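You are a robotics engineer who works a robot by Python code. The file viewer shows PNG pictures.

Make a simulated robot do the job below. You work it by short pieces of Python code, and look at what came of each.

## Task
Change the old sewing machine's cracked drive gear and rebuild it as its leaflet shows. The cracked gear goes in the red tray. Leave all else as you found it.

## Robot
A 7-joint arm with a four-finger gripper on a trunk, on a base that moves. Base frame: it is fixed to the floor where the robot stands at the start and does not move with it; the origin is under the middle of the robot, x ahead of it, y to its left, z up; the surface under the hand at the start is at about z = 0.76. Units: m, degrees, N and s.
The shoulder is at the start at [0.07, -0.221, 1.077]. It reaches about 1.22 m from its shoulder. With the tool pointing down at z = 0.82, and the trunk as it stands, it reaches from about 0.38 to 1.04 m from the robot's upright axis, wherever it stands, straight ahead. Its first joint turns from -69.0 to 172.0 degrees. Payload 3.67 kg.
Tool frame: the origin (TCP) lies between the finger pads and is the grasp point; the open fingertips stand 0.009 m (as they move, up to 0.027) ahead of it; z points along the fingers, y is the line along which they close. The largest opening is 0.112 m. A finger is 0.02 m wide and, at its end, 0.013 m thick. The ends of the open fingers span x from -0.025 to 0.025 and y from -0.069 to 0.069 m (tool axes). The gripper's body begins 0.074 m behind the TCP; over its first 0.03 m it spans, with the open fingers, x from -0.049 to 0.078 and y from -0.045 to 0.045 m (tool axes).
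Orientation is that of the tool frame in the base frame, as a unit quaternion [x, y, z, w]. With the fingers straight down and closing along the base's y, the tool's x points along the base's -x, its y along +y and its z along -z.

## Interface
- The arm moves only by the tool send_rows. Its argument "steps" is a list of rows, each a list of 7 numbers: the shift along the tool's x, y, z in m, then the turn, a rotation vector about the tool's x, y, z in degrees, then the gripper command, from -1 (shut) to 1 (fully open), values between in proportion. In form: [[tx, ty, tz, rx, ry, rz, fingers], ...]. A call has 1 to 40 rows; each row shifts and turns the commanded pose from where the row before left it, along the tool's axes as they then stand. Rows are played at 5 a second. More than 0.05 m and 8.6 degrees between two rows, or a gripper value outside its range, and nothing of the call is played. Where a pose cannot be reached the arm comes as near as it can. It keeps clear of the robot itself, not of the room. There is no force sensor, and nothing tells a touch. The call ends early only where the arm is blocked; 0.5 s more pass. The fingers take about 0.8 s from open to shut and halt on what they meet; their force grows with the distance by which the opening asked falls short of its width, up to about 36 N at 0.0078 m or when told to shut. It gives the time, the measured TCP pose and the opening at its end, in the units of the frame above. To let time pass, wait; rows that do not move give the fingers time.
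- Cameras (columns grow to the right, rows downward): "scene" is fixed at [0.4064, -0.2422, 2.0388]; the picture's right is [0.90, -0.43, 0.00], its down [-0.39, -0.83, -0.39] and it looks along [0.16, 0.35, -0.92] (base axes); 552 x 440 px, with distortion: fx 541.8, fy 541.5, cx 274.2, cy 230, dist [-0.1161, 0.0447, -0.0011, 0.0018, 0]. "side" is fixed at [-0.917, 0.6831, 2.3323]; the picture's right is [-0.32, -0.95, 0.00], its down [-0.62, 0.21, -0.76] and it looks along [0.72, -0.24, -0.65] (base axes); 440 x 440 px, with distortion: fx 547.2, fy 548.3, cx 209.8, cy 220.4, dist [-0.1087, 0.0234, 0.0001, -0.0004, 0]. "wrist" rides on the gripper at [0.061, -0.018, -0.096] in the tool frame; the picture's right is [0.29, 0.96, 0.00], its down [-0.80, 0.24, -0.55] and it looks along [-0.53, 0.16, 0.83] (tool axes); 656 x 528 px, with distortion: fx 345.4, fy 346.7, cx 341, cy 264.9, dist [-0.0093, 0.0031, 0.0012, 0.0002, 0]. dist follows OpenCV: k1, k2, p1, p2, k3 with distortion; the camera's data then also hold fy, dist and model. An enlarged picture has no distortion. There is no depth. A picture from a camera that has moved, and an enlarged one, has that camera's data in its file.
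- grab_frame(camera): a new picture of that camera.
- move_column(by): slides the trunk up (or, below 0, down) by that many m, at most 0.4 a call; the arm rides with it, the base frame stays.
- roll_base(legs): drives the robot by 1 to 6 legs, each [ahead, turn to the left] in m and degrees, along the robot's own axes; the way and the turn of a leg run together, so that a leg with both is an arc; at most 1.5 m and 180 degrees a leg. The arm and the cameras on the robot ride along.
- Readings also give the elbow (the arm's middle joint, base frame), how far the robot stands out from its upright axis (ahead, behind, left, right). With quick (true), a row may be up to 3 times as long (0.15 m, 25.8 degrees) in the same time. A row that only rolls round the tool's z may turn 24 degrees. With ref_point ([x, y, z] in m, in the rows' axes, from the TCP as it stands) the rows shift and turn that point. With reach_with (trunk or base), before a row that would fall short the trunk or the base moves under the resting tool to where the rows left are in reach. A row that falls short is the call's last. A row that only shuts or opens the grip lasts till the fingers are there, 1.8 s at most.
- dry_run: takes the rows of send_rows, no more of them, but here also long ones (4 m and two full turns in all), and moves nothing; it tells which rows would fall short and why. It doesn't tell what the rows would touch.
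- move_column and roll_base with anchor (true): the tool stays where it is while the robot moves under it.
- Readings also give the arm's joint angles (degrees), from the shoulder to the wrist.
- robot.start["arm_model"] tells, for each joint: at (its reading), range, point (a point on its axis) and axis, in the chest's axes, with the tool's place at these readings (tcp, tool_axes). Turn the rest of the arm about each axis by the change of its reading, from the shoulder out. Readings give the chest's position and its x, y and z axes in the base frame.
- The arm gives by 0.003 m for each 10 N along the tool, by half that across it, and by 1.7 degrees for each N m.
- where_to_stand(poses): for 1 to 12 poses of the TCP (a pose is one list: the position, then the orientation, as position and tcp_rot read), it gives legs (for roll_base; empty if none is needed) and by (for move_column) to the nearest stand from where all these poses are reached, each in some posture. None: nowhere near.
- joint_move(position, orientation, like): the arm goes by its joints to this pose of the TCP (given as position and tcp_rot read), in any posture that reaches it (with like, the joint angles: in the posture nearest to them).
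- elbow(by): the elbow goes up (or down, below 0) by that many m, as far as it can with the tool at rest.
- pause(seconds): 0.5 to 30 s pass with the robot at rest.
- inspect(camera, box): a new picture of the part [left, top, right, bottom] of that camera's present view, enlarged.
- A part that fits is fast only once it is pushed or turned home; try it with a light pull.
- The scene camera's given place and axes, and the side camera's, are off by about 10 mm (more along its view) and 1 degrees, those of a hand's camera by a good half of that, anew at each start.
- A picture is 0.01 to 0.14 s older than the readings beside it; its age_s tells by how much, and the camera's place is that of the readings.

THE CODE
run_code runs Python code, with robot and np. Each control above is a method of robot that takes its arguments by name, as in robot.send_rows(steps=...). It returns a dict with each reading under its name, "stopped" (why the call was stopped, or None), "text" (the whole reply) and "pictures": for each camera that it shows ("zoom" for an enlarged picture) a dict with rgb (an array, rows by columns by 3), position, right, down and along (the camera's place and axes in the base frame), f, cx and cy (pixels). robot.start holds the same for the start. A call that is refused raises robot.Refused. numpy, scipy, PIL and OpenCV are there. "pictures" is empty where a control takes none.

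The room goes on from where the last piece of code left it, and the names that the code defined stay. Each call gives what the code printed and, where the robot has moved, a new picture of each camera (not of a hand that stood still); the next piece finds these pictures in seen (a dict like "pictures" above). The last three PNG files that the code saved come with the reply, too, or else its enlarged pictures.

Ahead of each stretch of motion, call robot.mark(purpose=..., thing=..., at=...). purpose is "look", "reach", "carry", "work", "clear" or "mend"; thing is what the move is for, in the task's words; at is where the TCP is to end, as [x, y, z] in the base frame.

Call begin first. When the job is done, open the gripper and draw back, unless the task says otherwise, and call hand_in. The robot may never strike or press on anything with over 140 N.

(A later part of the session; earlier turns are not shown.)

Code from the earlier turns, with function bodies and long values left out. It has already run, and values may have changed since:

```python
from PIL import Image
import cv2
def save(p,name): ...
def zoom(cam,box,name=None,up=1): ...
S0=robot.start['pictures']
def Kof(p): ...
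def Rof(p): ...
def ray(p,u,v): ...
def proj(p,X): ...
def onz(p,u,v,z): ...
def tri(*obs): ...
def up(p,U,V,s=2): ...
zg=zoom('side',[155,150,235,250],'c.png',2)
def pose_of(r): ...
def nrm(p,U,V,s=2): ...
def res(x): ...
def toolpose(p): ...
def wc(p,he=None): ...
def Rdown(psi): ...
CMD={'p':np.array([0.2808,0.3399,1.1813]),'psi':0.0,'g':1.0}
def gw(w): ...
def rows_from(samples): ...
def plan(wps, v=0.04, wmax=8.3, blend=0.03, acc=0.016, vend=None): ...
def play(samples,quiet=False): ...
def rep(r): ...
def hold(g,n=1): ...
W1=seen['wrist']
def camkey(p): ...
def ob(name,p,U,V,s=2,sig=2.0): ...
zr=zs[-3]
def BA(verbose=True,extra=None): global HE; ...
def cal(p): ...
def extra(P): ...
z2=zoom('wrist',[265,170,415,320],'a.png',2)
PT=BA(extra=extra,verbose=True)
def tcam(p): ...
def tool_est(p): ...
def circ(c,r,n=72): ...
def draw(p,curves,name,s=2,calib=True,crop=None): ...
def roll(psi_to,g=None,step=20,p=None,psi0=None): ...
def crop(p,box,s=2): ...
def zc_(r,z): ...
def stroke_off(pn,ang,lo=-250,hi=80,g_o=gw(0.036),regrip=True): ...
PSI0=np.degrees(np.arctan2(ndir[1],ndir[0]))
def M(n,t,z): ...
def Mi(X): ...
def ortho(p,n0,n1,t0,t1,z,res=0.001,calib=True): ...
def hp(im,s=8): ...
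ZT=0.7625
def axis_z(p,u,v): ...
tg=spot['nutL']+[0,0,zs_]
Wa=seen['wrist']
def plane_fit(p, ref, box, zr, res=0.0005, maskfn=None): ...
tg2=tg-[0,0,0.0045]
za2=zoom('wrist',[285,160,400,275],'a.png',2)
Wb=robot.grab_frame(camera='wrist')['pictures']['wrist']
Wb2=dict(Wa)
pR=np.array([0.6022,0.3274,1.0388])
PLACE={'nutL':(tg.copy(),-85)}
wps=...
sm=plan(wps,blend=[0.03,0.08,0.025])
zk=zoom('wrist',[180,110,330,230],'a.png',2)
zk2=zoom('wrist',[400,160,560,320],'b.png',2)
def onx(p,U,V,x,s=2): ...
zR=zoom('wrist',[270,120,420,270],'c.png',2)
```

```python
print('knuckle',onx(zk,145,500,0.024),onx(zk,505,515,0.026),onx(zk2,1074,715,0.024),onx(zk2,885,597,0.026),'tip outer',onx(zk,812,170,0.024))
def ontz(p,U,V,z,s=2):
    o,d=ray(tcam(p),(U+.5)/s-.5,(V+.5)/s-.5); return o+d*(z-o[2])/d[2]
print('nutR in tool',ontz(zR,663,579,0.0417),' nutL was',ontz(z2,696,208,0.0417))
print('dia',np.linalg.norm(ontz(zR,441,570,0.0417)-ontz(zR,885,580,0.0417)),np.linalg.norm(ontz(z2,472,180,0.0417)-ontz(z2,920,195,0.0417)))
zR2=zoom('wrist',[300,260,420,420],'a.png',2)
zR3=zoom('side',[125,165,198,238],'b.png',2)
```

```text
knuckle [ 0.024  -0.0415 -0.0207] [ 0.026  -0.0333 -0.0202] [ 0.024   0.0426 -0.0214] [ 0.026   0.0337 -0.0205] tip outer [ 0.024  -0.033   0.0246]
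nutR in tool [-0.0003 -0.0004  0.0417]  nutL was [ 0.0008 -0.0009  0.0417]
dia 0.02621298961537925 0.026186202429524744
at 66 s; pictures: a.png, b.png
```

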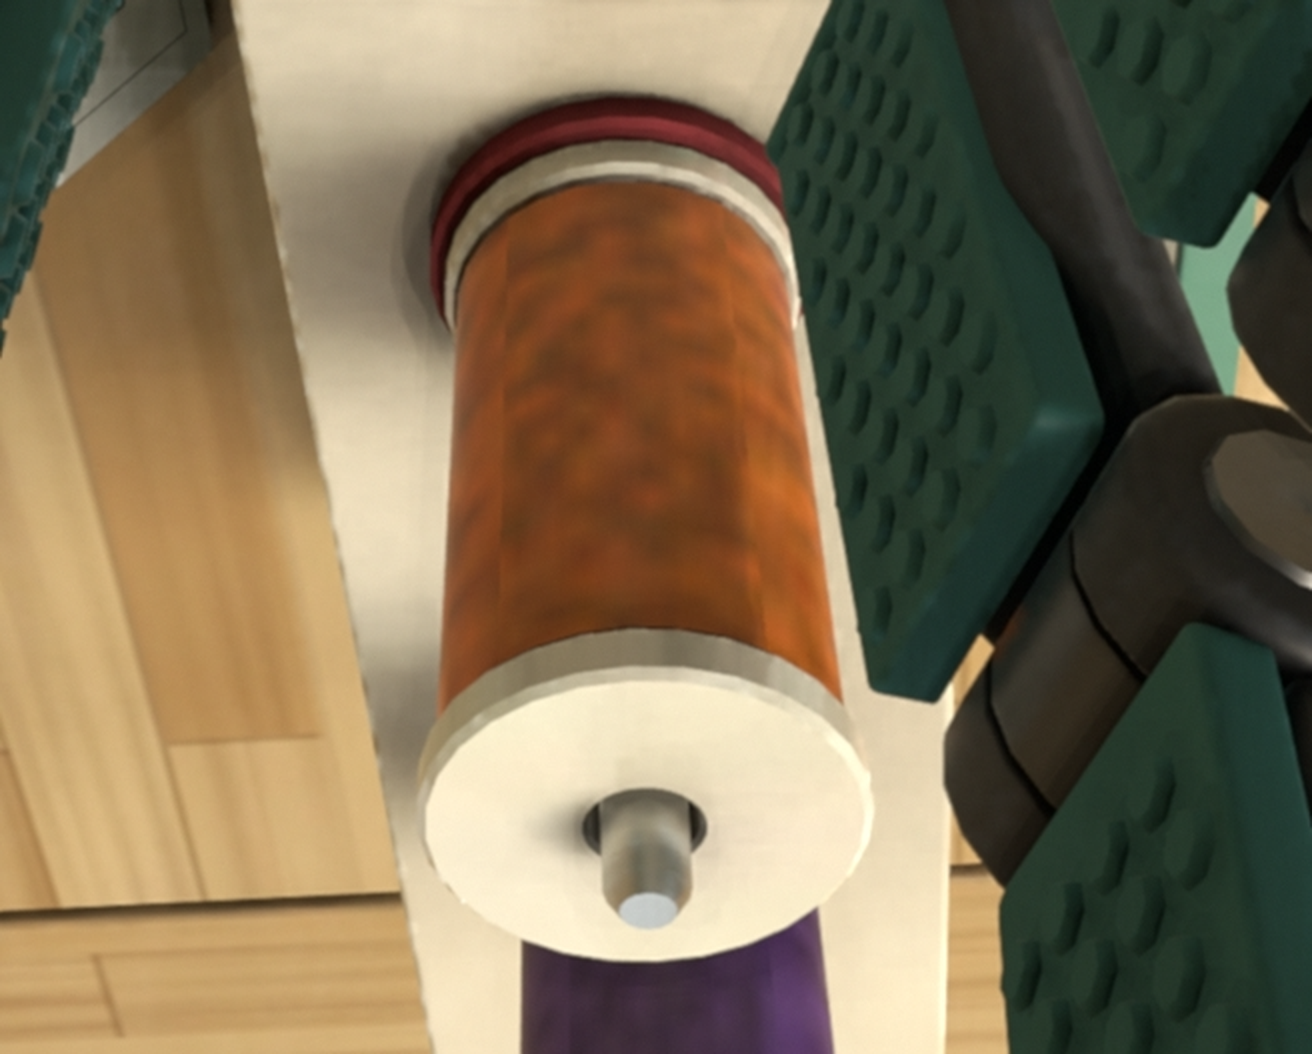

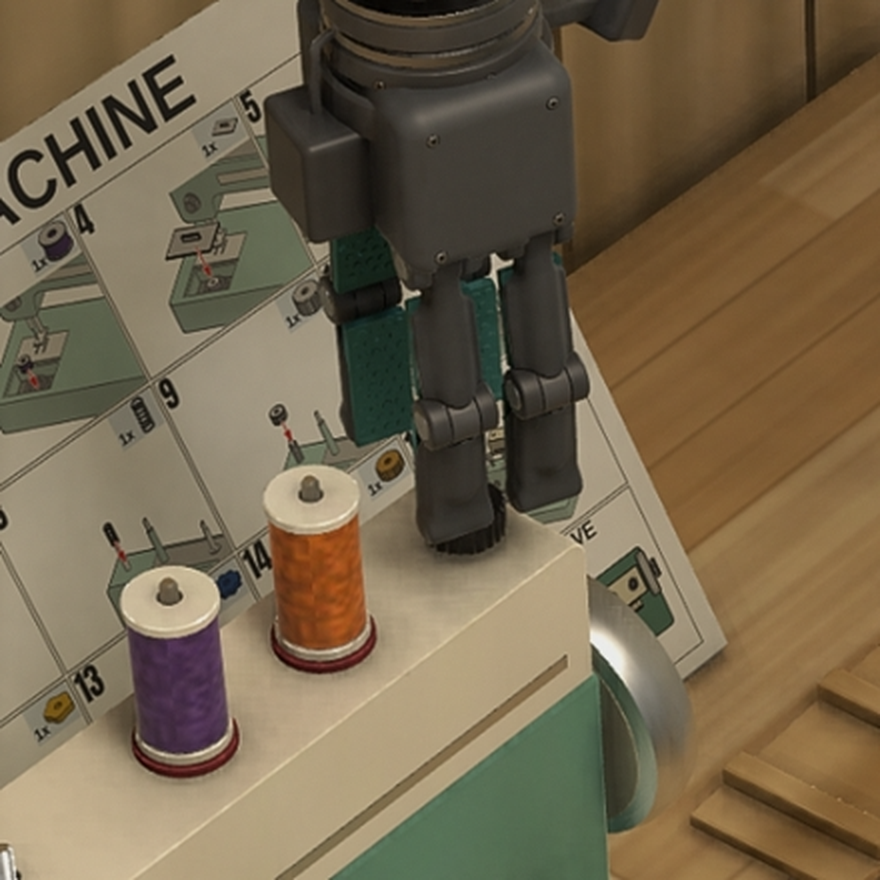

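```python
pR=np.array([0.6022,0.3274,1.0388])+Rdown(-260)@np.array([-0.0003,-0.0004,0])*0.7
g31=gw(0.031)
sm=list(plan([(*pR,-270,gw(0.033))],v=0.012,acc=0.008))
sm+=[np.r_[pR,-270,-1]]
r=play(sm)
print(r['text'].split('\n')[6])
zR4=zoom('wrist',[285,160,400,275]); ims=[crop(zR4,[250,220,450,400],2)]
print(axis_z(zR4,351,311))
robot.mark(purpose='work',thing='right black cover nut',at=[float(a) for a in pR+[0,0,.004]])
def stroke_off(pn,ang,lo,hi,g_o,regrip=True,check=False):
    z0=pn+[0,0,ang/360*0.001]
    sm=[]
    if regrip:
        sm=[np.r_[CMD['p'] if CMD['p'][2]<z0[2]+0.0011 else z0,CMD['psi'],g_o]]
        if CMD['p'][2]>=z0[2]+0.0011: sm=[np.r_[z0,CMD['psi'],-1]]+sm
        z0=sm[-1][:3]
        sm+=roll(lo,g_o,24,z0)+[np.r_[z0,lo,-1]]
    pu=z0.copy()
    sm+=roll(hi,-1,24,pu,lo)
    ang+=hi-lo
    pc=pu
    if check:
        pc=pn+[0,0,ang/360*0.001+0.004]; sm+=[np.r_[pc,hi,-1]]
    r=play(sm,quiet=True)
    z=zoom('wrist',[285,160,400,275]); e=zc_(r,z)-pc[2]
    print('t',r['clock'],'ang',ang,'zerr',round(e*1000,1),r['position'],r['gripper_width'],r['joint angles'],r['stopped'])
    return ang,e,z,r
ang=0
ang,e,z,r=stroke_off(pR,ang,-270,55,g31,regrip=False); ims.append(crop(z,[250,220,450,400],2))
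Image.fromarray(np.hstack(ims)).save('a.png'); save(z,'b.png')
```

```text
t 67.4 pos [0.6013 0.3274 1.0401] err mm [-1.1 -0.3  1.3] psi -270.0 roterr [ 0.24  0.08 -0.32] w 0.0236 q [137.0, -11.2, 59.2, 85.2, 145.9, 65.6, 160.0]
joints allow a turn about the tool's z of: [10.0, -350.0]
[-0.     -0.      0.0188]
t 71.0 ang 325 zerr 3.1 [0.602, 0.3273, 1.0417] 0.0236 [103.4, -3.8, 96.5, 85.3, 103.0, 96.3, -144.4] None
at 71 s; pictures: scene, wrist, side, a.png, b.png
```

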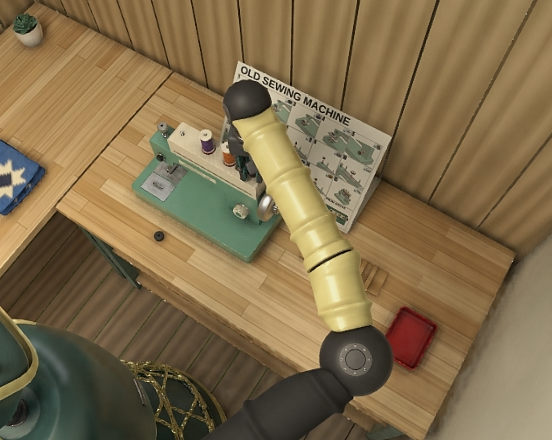

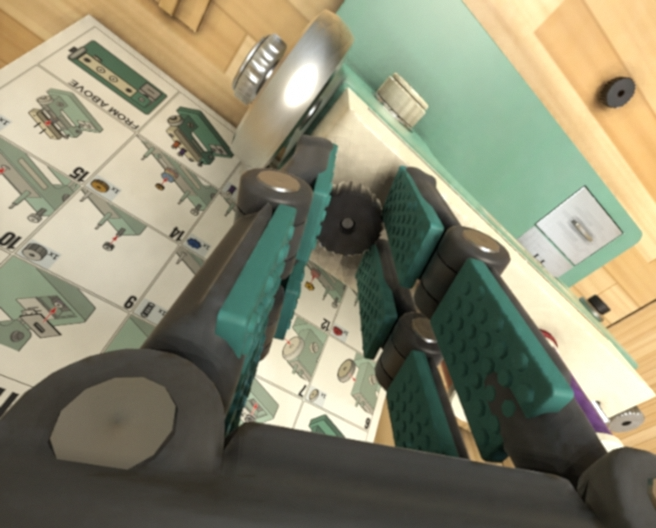

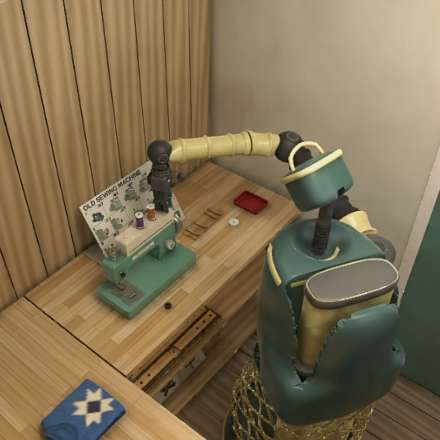

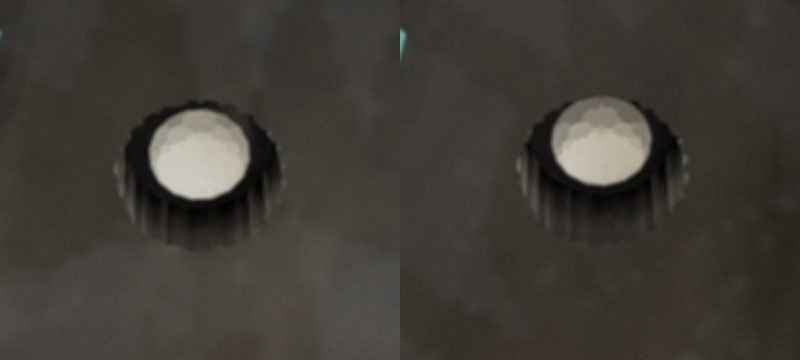

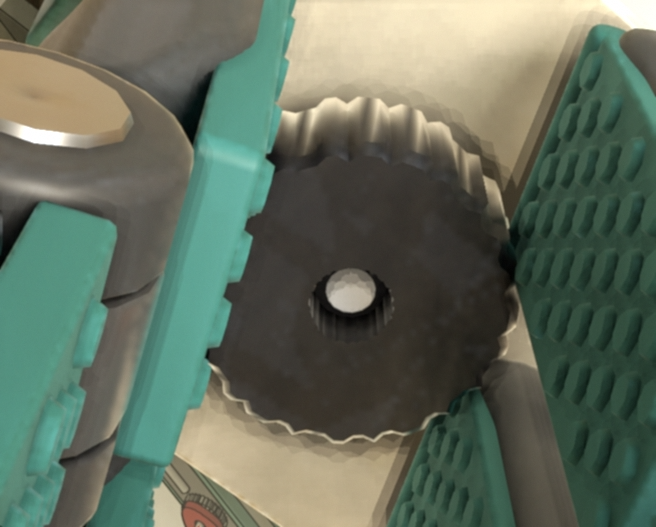

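```python
ims=[]
for i in range(3):
    ang,e,z,r=stroke_off(pR,ang,-255,55,g31); ims.append(crop(z,[250,220,450,400],2))
    if r['stopped']: break
if not r['stopped']:
    ang,e,z,r=stroke_off(pR,ang,-255,-30,g31,check=True); ims.append(crop(z,[250,220,450,400],2))
Image.fromarray(np.hstack(ims)).save('a.png'); save(z,'b.png')
```

```text
t 78.7 ang 635 zerr 3.1 [0.6021, 0.3275, 1.0412] 0.0236 [103.2, -4.0, 96.6, 85.1, 102.9, 96.6, -144.2] None
t 86.3 ang 945 zerr 2.8 [0.6021, 0.3274, 1.0414] 0.0236 [103.2, -3.9, 96.8, 85.1, 102.9, 96.7, -144.3] None
t 94.0 ang 1255 zerr 2.9 [0.602, 0.3274, 1.0416] 0.0239 [102.7, -3.9, 97.3, 85.3, 102.2, 97.1, -144.0] None
t 101.3 ang 1480 zerr 0.9 [0.6016, 0.3263, 1.0475] 0.0239 [107.9, -3.4, 92.2, 85.1, 107.8, 92.2, -60.4] None
at 101 s; pictures: scene, wrist, side, a.png, b.png
```

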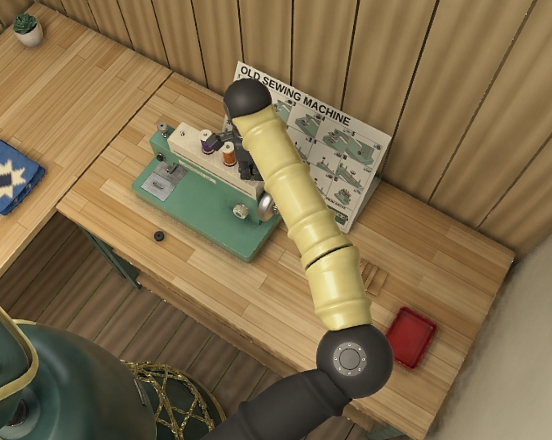

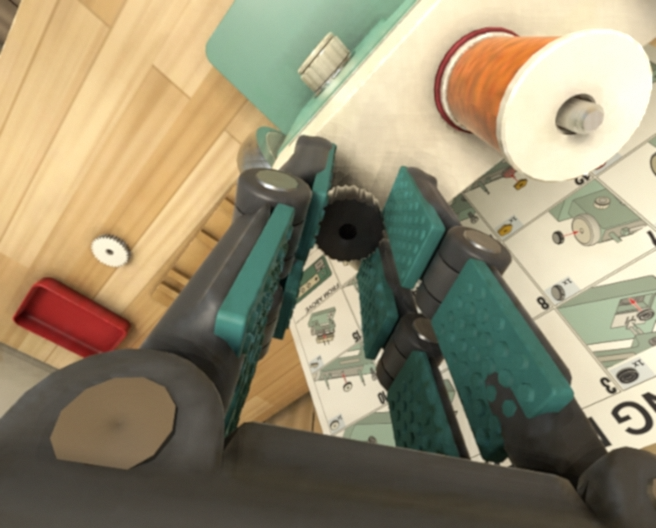

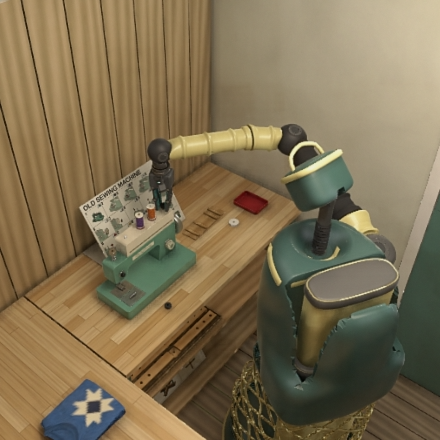

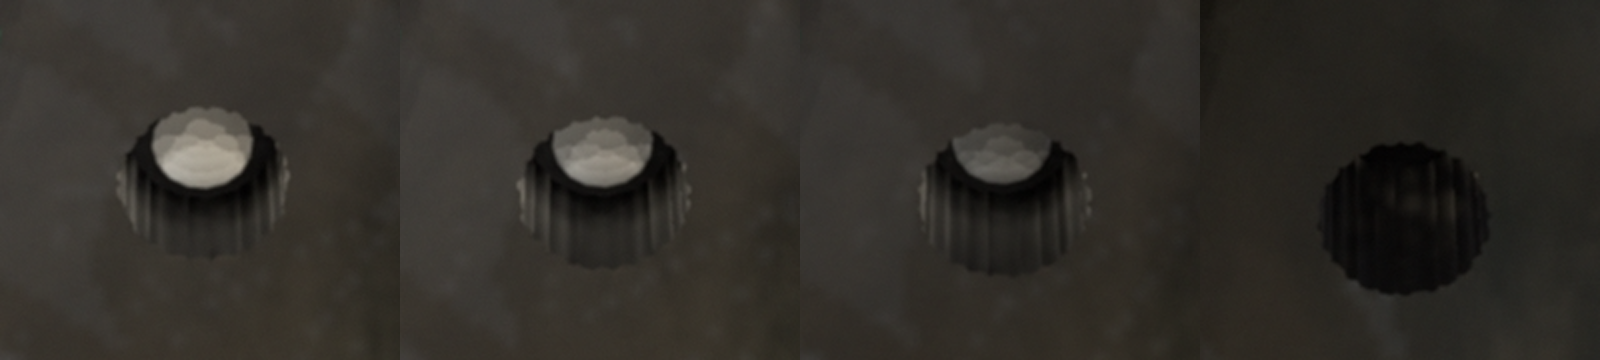

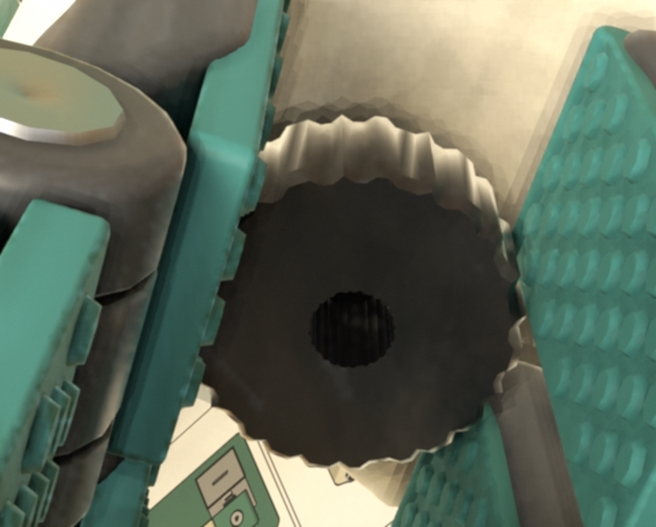

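```python
Wn=seen['wrist']; zNg=zoom('wrist',[10,200,210,360])
ntop=axis_z(z,352,329)[2]; print(ntop)
zs_=0.7911-(0.0196-ntop)+0.0003
tg=M(0.505,-0.08,zs_); c0=CMD['p']
sm=plan([(c0[0],c0[1],1.075,-30,-1),(*M(0.55,0.01,1.065),-40,-1),(*M(0.505,-0.08,0.87),-55,-1),(*tg,-58,-1)],blend=[0.012,0.07,0.04],vend=0.007)
print(len(sm),robot.dry_run(steps=rows_from(sm))['text'])
robot.mark(purpose='carry',thing='right black cover nut',at=[float(a) for a in tg])
r=play(sm)
za=zoom('wrist',[285,160,400,275],'a.png',2); print(toolpose(za)[0])
zb=zoom('side',[95,195,168,268],'b.png',2)
zcv=zoom('scene',[160,110,280,206],'c.png',2)
```

```text
0.01583943799056213
15 every row is in reach
t 104.6 pos [0.3854 0.3345 0.7886] err mm [-0.4 -1.1  1. ] psi -58.0 roterr [-0.2   0.11 -0.31] w 0.0239 q [100.6, -11.3, 75.8, 108.6, 95.2, 71.5, -3.9]
[0.3852 0.3346 0.7891]
at 105 s; pictures: scene, wrist, side, a.png, b.png, c.png
```

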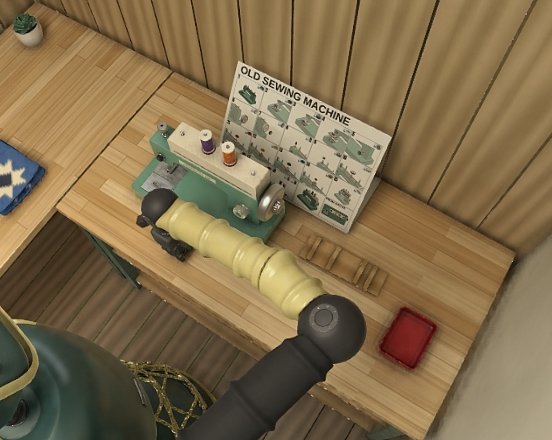

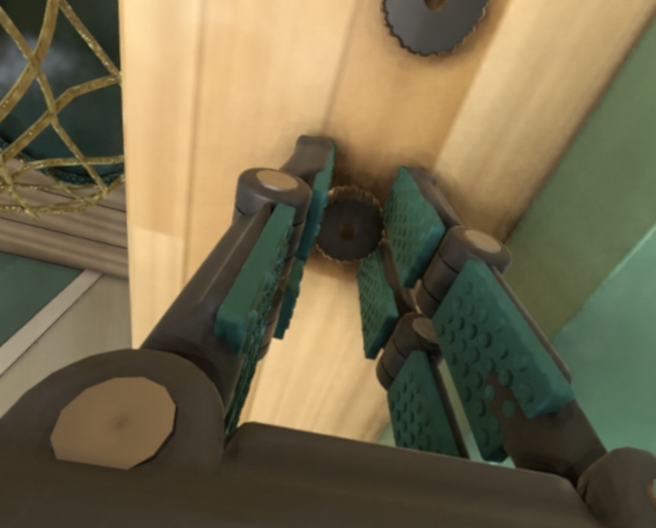

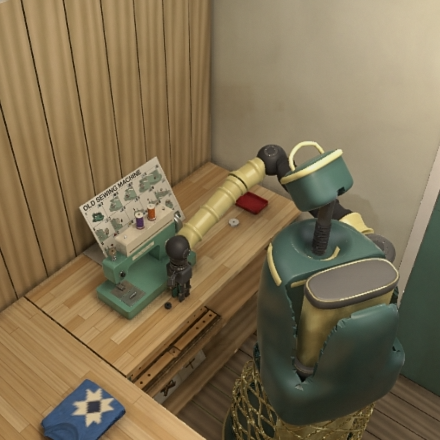

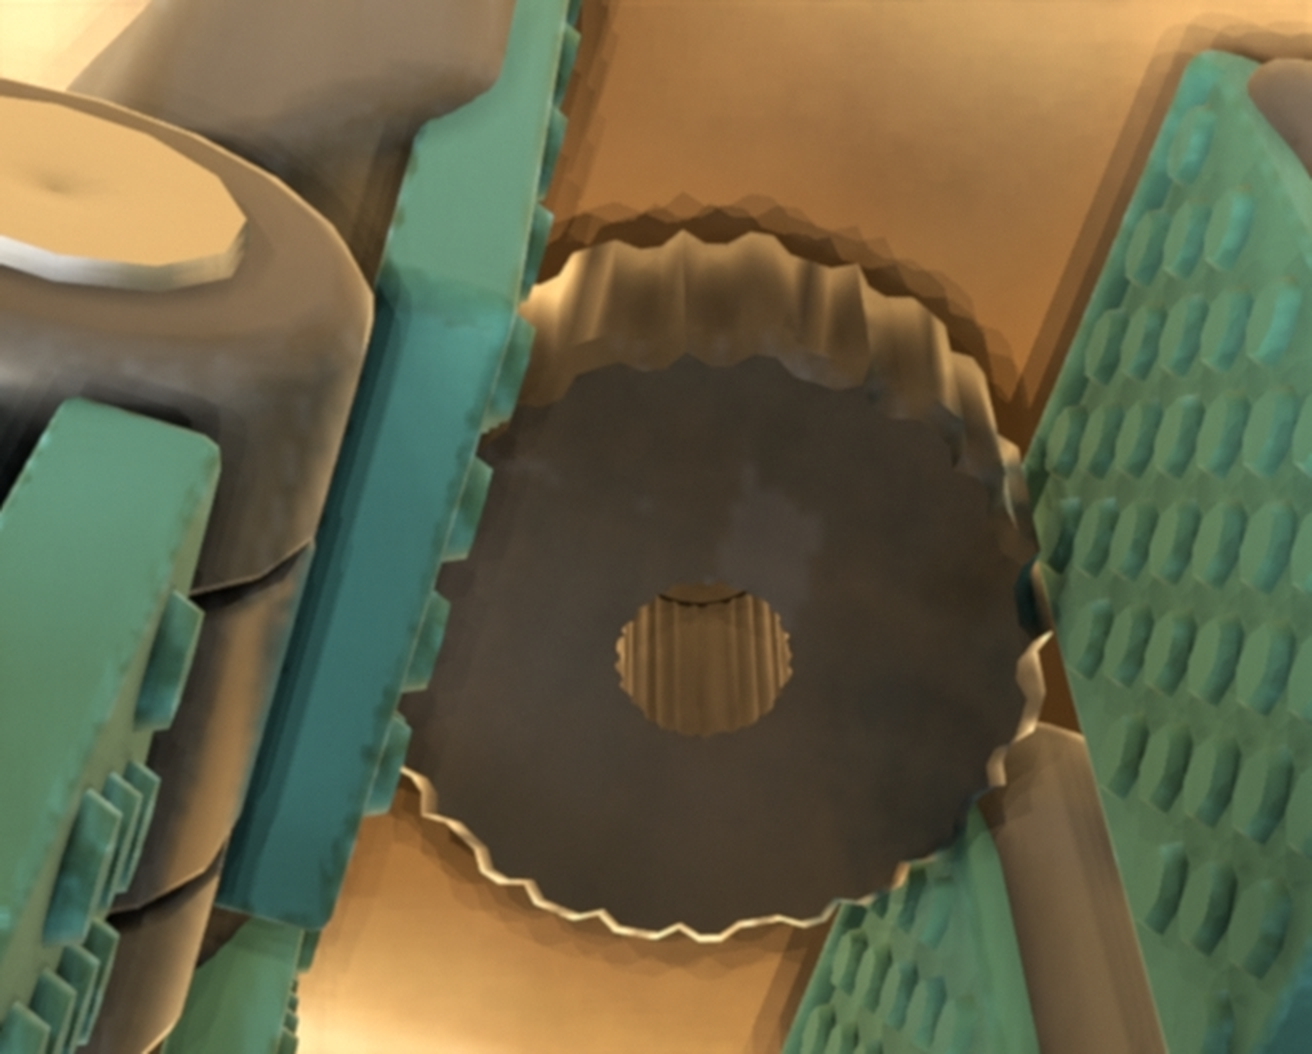

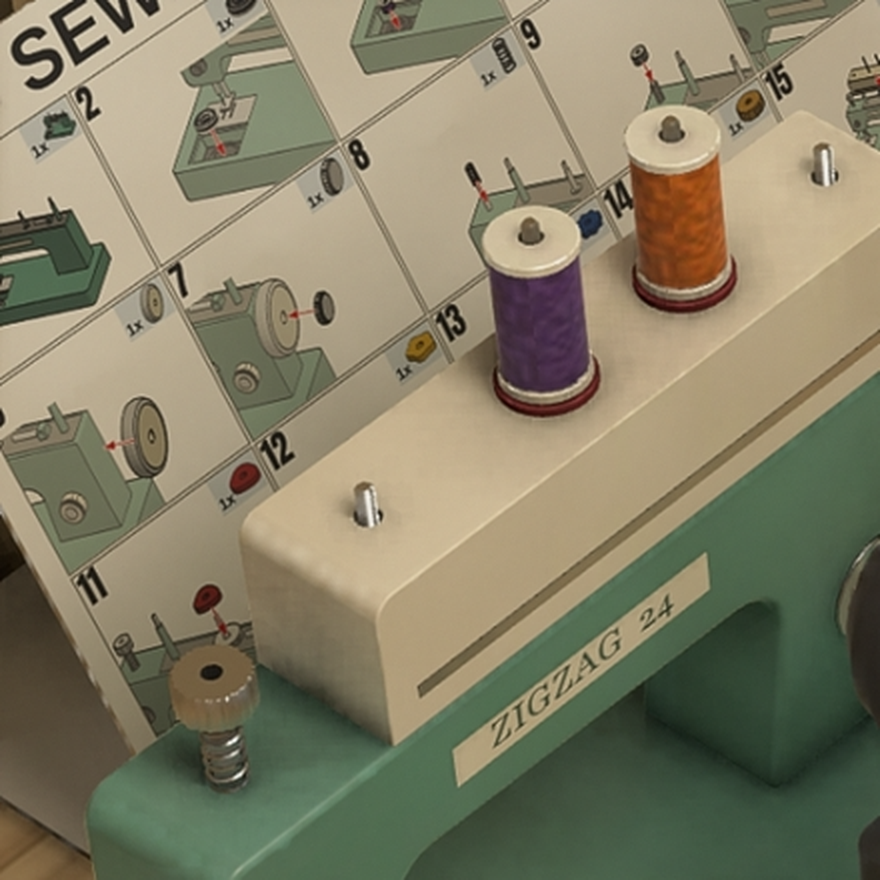

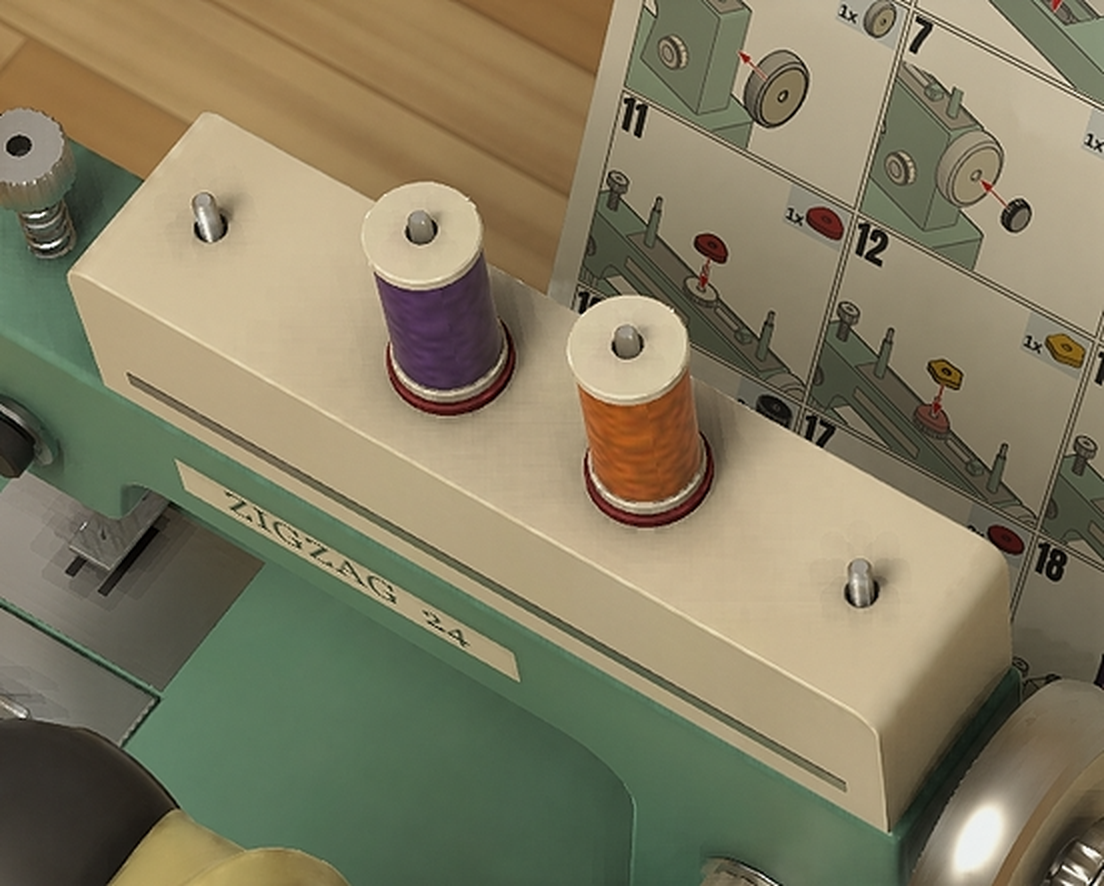

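```python
PLACE['nutR']=(tg.copy(),-58)
cz=cal(zcv); sz=cal(zb)
for nm,a,b in [('holeL',(210,227),(368,515)),('holeR',(861,592),(824,175)),('studL',(203,199),(364,487)),('studR',(861,566),(823,148)),('cFLb',(105,385),(392,742))]:
    X,e=tri(up(cz,*a),up(sz,*b)); print(nm,Mi(X),e)
for a in [(207,111),(68,275),(875,722),(1003,550)]: print('top corner',Mi(onz(*up(cz,*a),1.010)))
print('FRb',Mi(onz(*up(cz,889,832),0.953)),'BRb',Mi(onz(*up(cz,1013,668),0.953)))
print('prox pad',onx(W1,516,270,0.025,1),onx(W1,565,413,0.025,1),onx(W1,238,192,0.025,1),onx(W1,222,318,0.025,1))
cr=cal(zr)
ribs=[[(285,161),(322,181),(193,401),(157,384)],[(474,259),(512,279),(386,502),(349,484)],[(740,394),(778,414),(655,641),(616,623)],[(847,449),(885,469),(766,697),(727,679)]]
curves=[]
for zz in (0.774,0.778):
  for rb in ribs:
    X=np.array([onz(*up(cr,*a),zz) for a in rb+rb[:1]]); curves.append(X)
    if zz==0.774: print([Mi(x)[:2].round(4) for x in X[:4]])
curves=[np.vstack([c]) for c in curves]
im=cv2.resize(np.asarray(zg['rgb']).astype(np.uint8),None,fx=4,fy=4,interpolation=cv2.INTER_CUBIC)
for i,X in enumerate(curves):
    uv=(proj(cal(zg),X)+.5)*4-.5; cv2.polylines(im,[np.round(uv).astype(np.int32)],False,(255,0,0) if i<4 else (0,0,255),1,cv2.LINE_AA)
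Image.fromarray(im[900:1650,600:1500]).save('a.png')
```

```text
holeL [ 0.6843 -0.1564  1.0094] [0.0002, 0.0002]
holeR [0.6844 0.0407 1.0092] [0.0005, 0.0005]
studL [ 0.6847 -0.1565  1.0207] [0.0001, 0.0001]
studR [0.6849 0.0409 1.0201] [0.0, 0.0]
cFLb [ 0.6561 -0.1817  0.9528] [0.0006, 0.0006]
top corner [ 0.7117 -0.1776  1.01  ]
top corner [ 0.6534 -0.1777  1.01  ]
top corner [0.6556 0.0638 1.01  ]
top corner [0.7117 0.064  1.01  ]
FRb [0.6556 0.0646 0.953 ] BRb [0.7113 0.0655 0.953 ]
prox pad [ 0.025   0.0308 -0.0286] [ 0.025   0.0207 -0.0653] [ 0.025  -0.0308 -0.0289] [ 0.025  -0.0243 -0.0621]
[array([0.7264, 0.1993]), array([0.7266, 0.2102]), array([0.6573, 0.2135]), array([0.6563, 0.2034])]
[array([0.7287, 0.2539]), array([0.7291, 0.2648]), array([0.6601, 0.2682]), array([0.6592, 0.258 ])]
[array([0.7327, 0.3289]), array([0.7331, 0.3396]), array([0.6642, 0.3428]), array([0.6631, 0.3324])]
[array([0.7341, 0.3587]), array([0.7345, 0.3692]), array([0.6662, 0.3729]), array([0.6651, 0.3625])]
at 105 s; pictures: a.png
```

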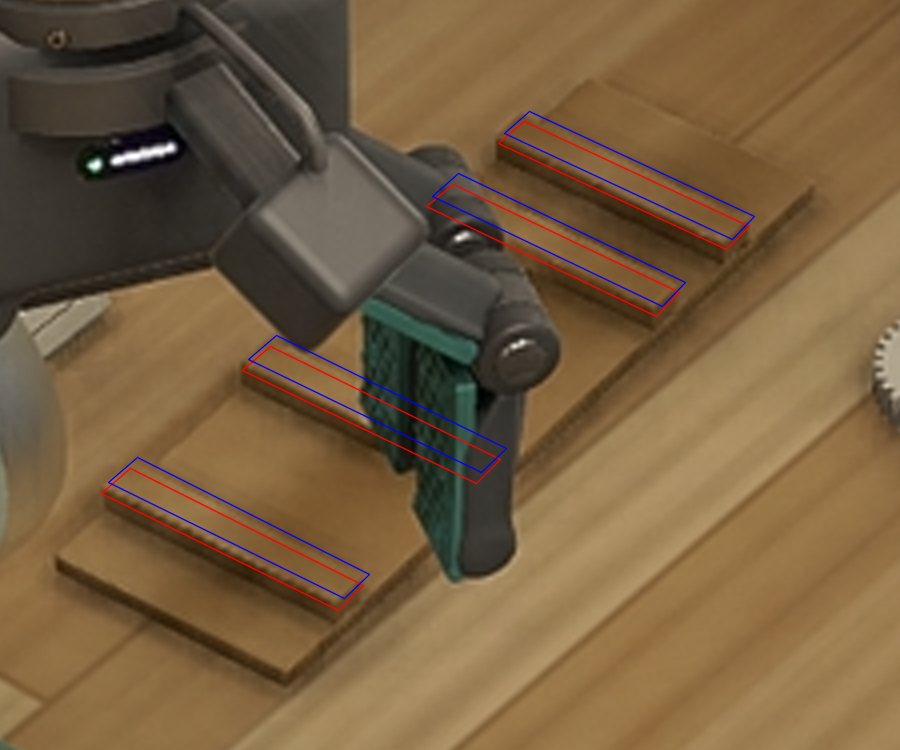

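```python
PSC=PSI0-90
robot.mark(purpose='clear',thing='right black cover nut',at=[float(a) for a in tg+[0,0,0.03]])
r=play([np.r_[tg,-58,gw(0.04)]],quiet=True)
pc=M(0.6844,-0.055,1.006)
robot.mark(purpose='reach',thing='top cover',at=[float(a) for a in pc])
wps=[(*(tg+[0,0,0.06]),-58,gw(0.045)),(*M(0.54,-0.065,1.12),PSC,gw(0.078)),(pc[0],pc[1],1.125,PSC,gw(0.078)),(pc[0],pc[1],1.055,PSC,gw(0.078))]
sm=plan(wps,blend=[0.03,0.07,0.025])
r=play(sm)
Wc0=robot.grab_frame(camera='wrist')['pictures']['wrist']
zcs=zoom('side',[105,180,178,253],'a.png',2)
cov=[M(.6565,-.18,1.0095),M(.7122,-.18,1.0095),M(.7122,.064,1.0095),M(.6565,.064,1.0095),M(.6565,-.18,1.0095)]
cov=np.vstack([np.linspace(cov[i],cov[i+1],30) for i in range(4)]); cov=cov[[Mi(x)[1]>-0.11 for x in cov]]
draw(Wc0,[cov,PT['pinP'],PT['pinO']],'b.png')
```

```text
t 108.9 pos [0.5502 0.4082 1.0565] err mm [-0.9 -1.3  1.5] psi -58.0 roterr [-0.1   0.06 -0.33] w 0.078 q [110.8, -12.6, 92.1, 79.1, 110.5, 91.3, -29.4]
at 109 s; pictures: scene, wrist, side, a.png, b.png
```

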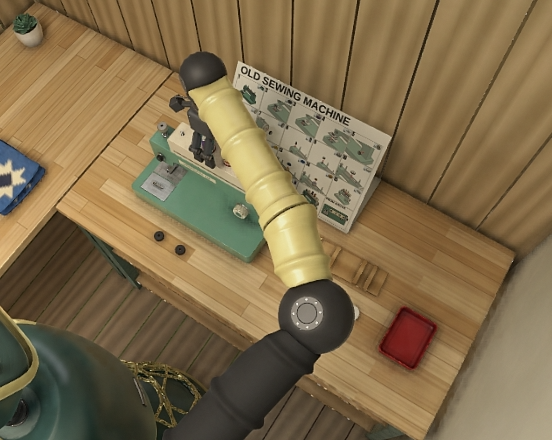

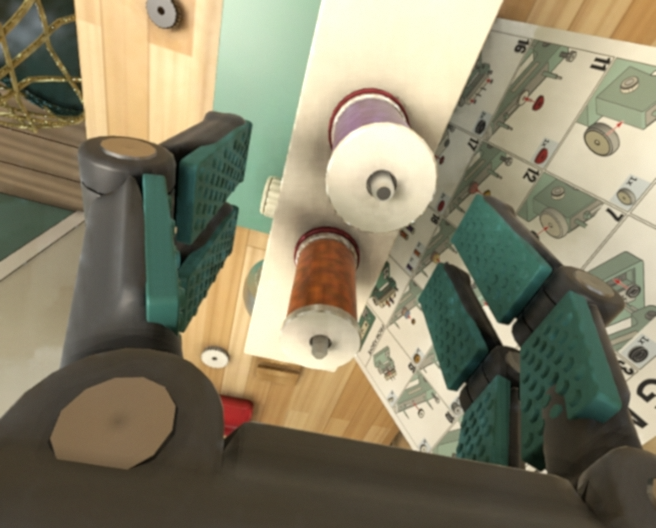

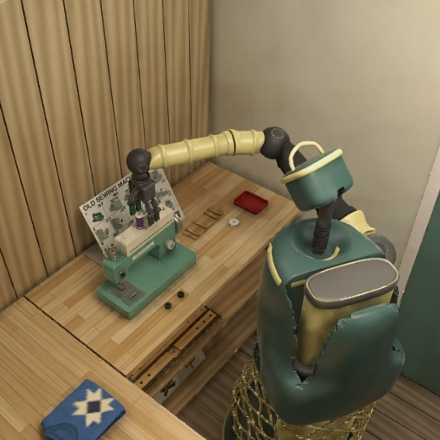

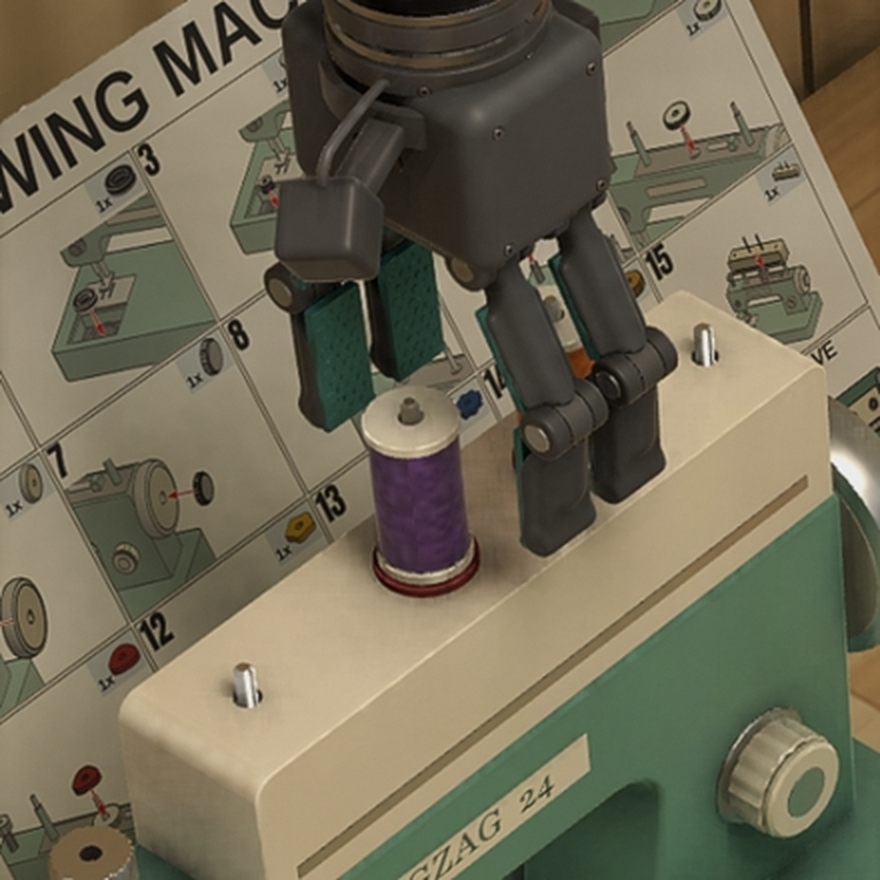

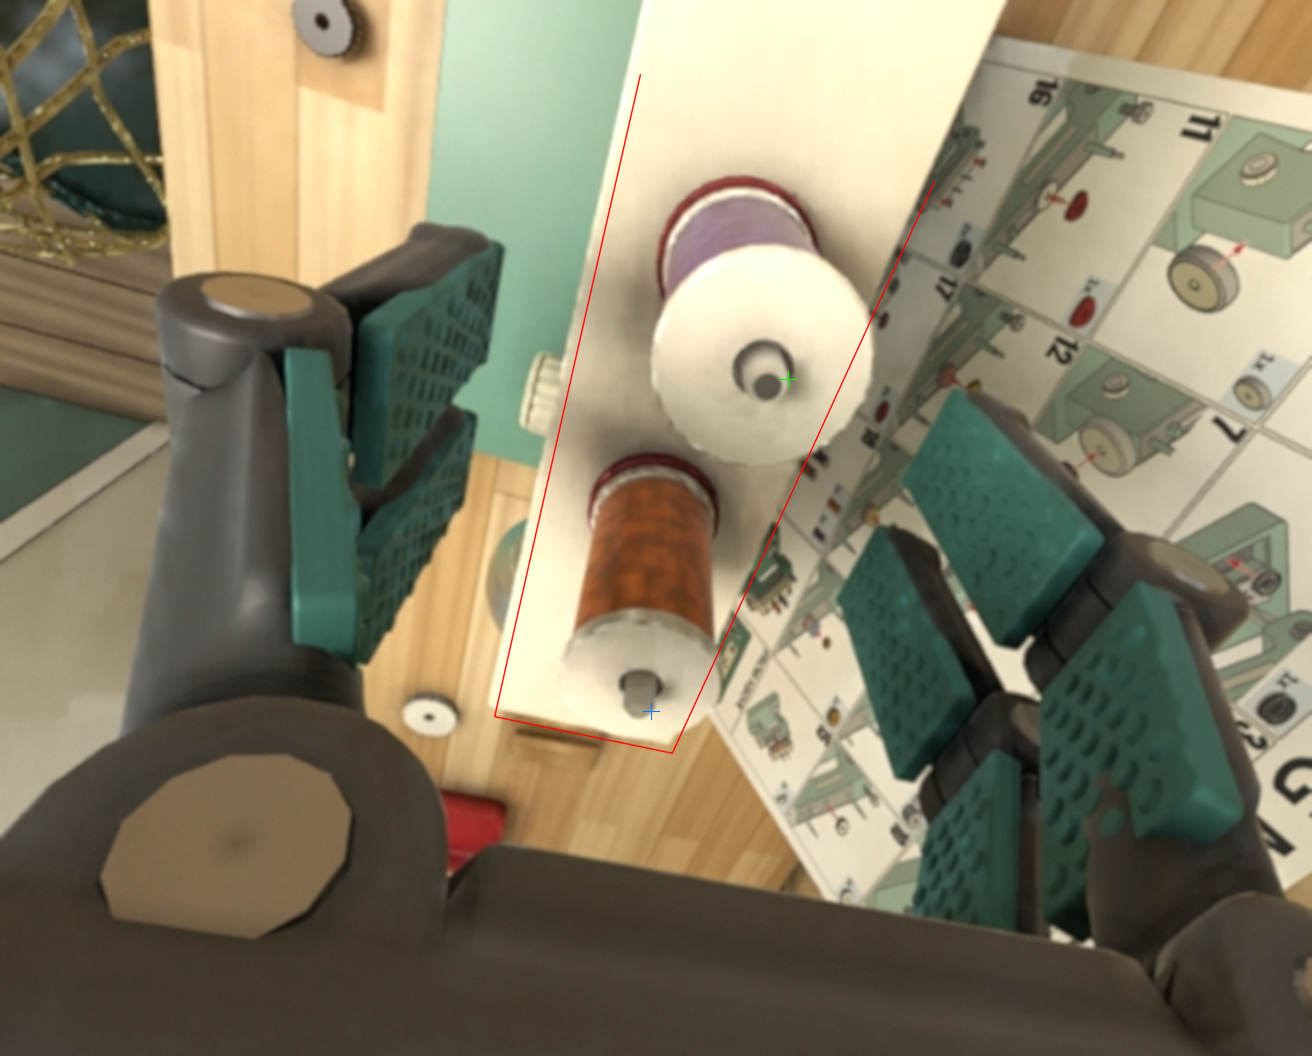

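```python
print(toolpose(Wc0)[0],CMD['p'])
pp=ontz(Wc0,766,386,-0.0150); po=ontz(Wc0,637,712,-0.0150); print(pp,po)
for a in [(641,0),(560,360),(489,708),(1005,0),(893,260),(673,741)]: print(ontz(Wc0,*a,0.0485))
```

```text
[0.5512 0.4064 1.058 ] [0.5511 0.4095 1.055 ]
[ 0.0282 -0.0008 -0.015 ] [-0.0305 -0.0006 -0.015 ]
[ 0.0616 -0.0288  0.0485]
[-0.0018 -0.0291  0.0485]
[-0.1132 -0.0278  0.0485]
[0.0791 0.0275 0.0485]
[0.0372 0.0286 0.0485]
[-0.1108  0.0287  0.0485]
at 109 s; pictures: none, as the robot has not moved
```

```python
pc=M(0.6841,-0.055,1.007)
sm=list(plan([(*pc,PSC,gw(0.066))],v=0.02,acc=0.01))+[np.r_[pc,PSC,-1]]
r=play(sm)
Wc1=robot.grab_frame(camera='wrist')['pictures']['wrist']; save(Wc1,'a.png')
zc1s=zoom('side',[100,195,173,268]); zc1c=zoom('scene',[150,110,242,183]); zc1d=zoom('scene',[210,145,302,218])
robot.mark(purpose='carry',thing='top cover',at=[float(a) for a in M(0.6955,0.293,0.83)])
r=play(plan([(*(pc+[0,0,0.014]),PSC,-1)],v=0.006,acc=0.004))
zc2s=zoom('side',[100,195,173,268],'b.png',2)
```

```text
t 111.1 pos [0.5505 0.4084 1.0103] err mm [-0.4 -0.9  3.3] psi -58.0 roterr [-0.1   0.06 -0.33] w 0.0581 q [108.3, -12.6, 89.4, 81.2, 108.3, 88.3, -28.3]
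t 112.2 pos [0.5495 0.4084 1.0229] err mm [-1.4 -0.9  1.9] psi -58.0 roterr [-0.1   0.06 -0.33] w 0.0581 q [109.0, -12.6, 90.1, 80.8, 108.9, 89.1, -28.5]
at 112 s; pictures: scene, wrist, side, a.png, b.png
```

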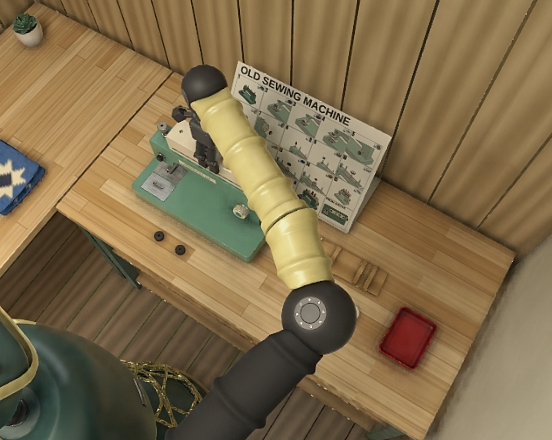

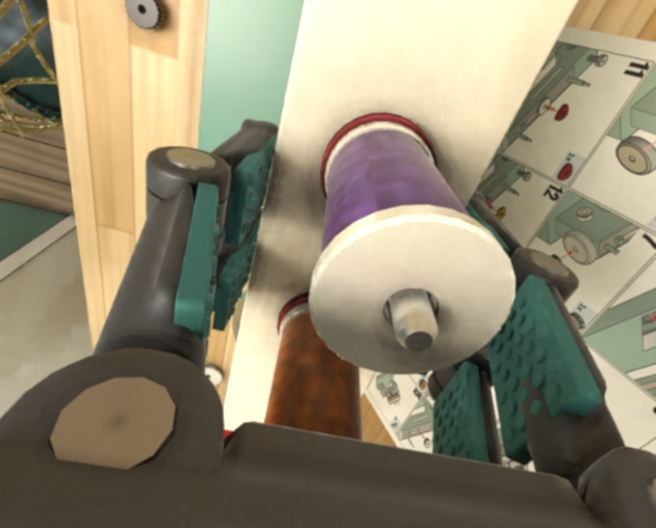

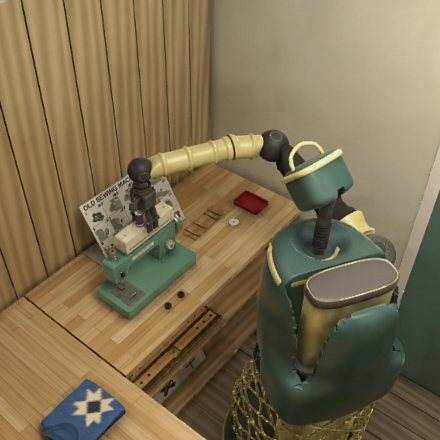

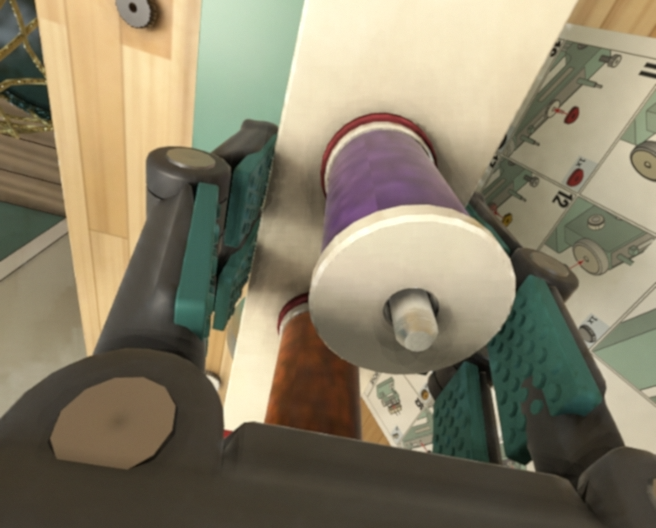

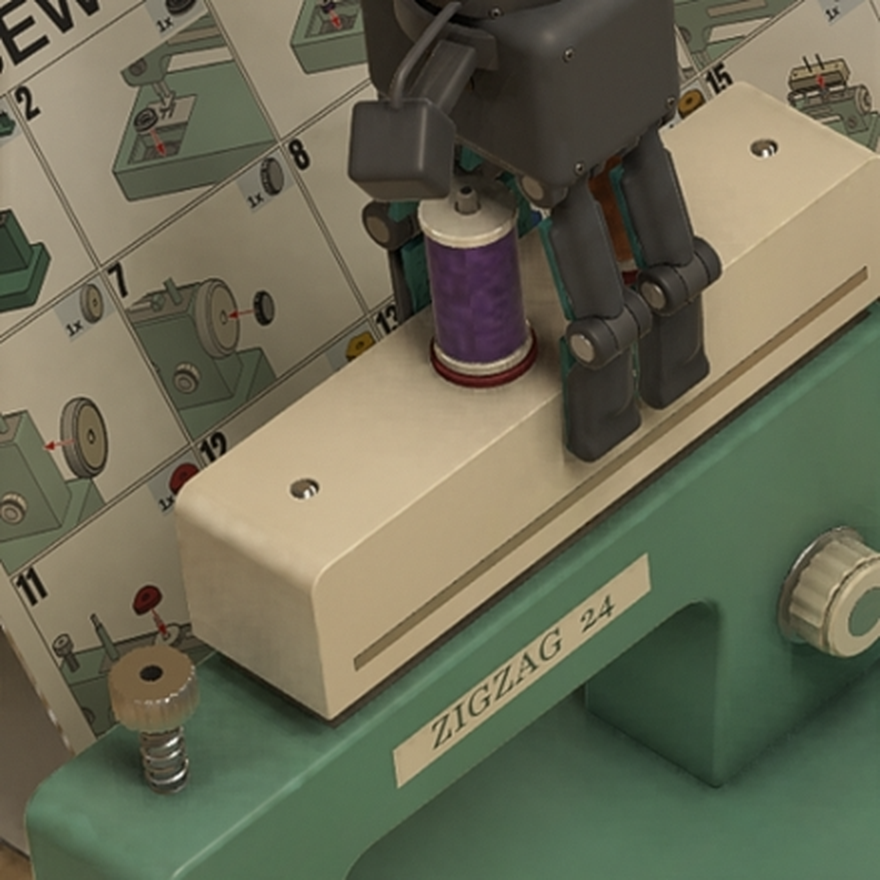

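```python
Wc2=seen['wrist']; zc2c=zoom('scene',[150,110,242,183])
prk=M(0.6955,0.293,0.829); PSR=PSC+3
wps=[(pc[0],pc[1],1.125,PSC,-1),(prk[0],prk[1],1.10,PSR,-1),(prk[0],prk[1],0.845,PSR,-1)]
sm=plan(wps,v=0.035,blend=[0.03,0.08],acc=0.01,vend=0.008)
print(len(sm),robot.dry_run(steps=rows_from(sm))['text'])
r=play(sm)
zk1=zoom('side',[165,190,238,263],'a.png',2); zk2=zoom('scene',[290,220,400,308],'b.png',2)
zm1=zoom('scene',[160,120,280,216],'c.png',2)
```

```text
23 every row is in reach
t 117.3 pos [0.743  0.1181 0.8461] err mm [-2.1 -2.2  1.1] psi -55.0 roterr [ 0.05  0.1  -0.55] w 0.0581 q [95.0, 16.1, 82.3, 90.9, 94.9, 83.6, -50.4]
at 117 s; pictures: scene, wrist, side, a.png, b.png, c.png
```

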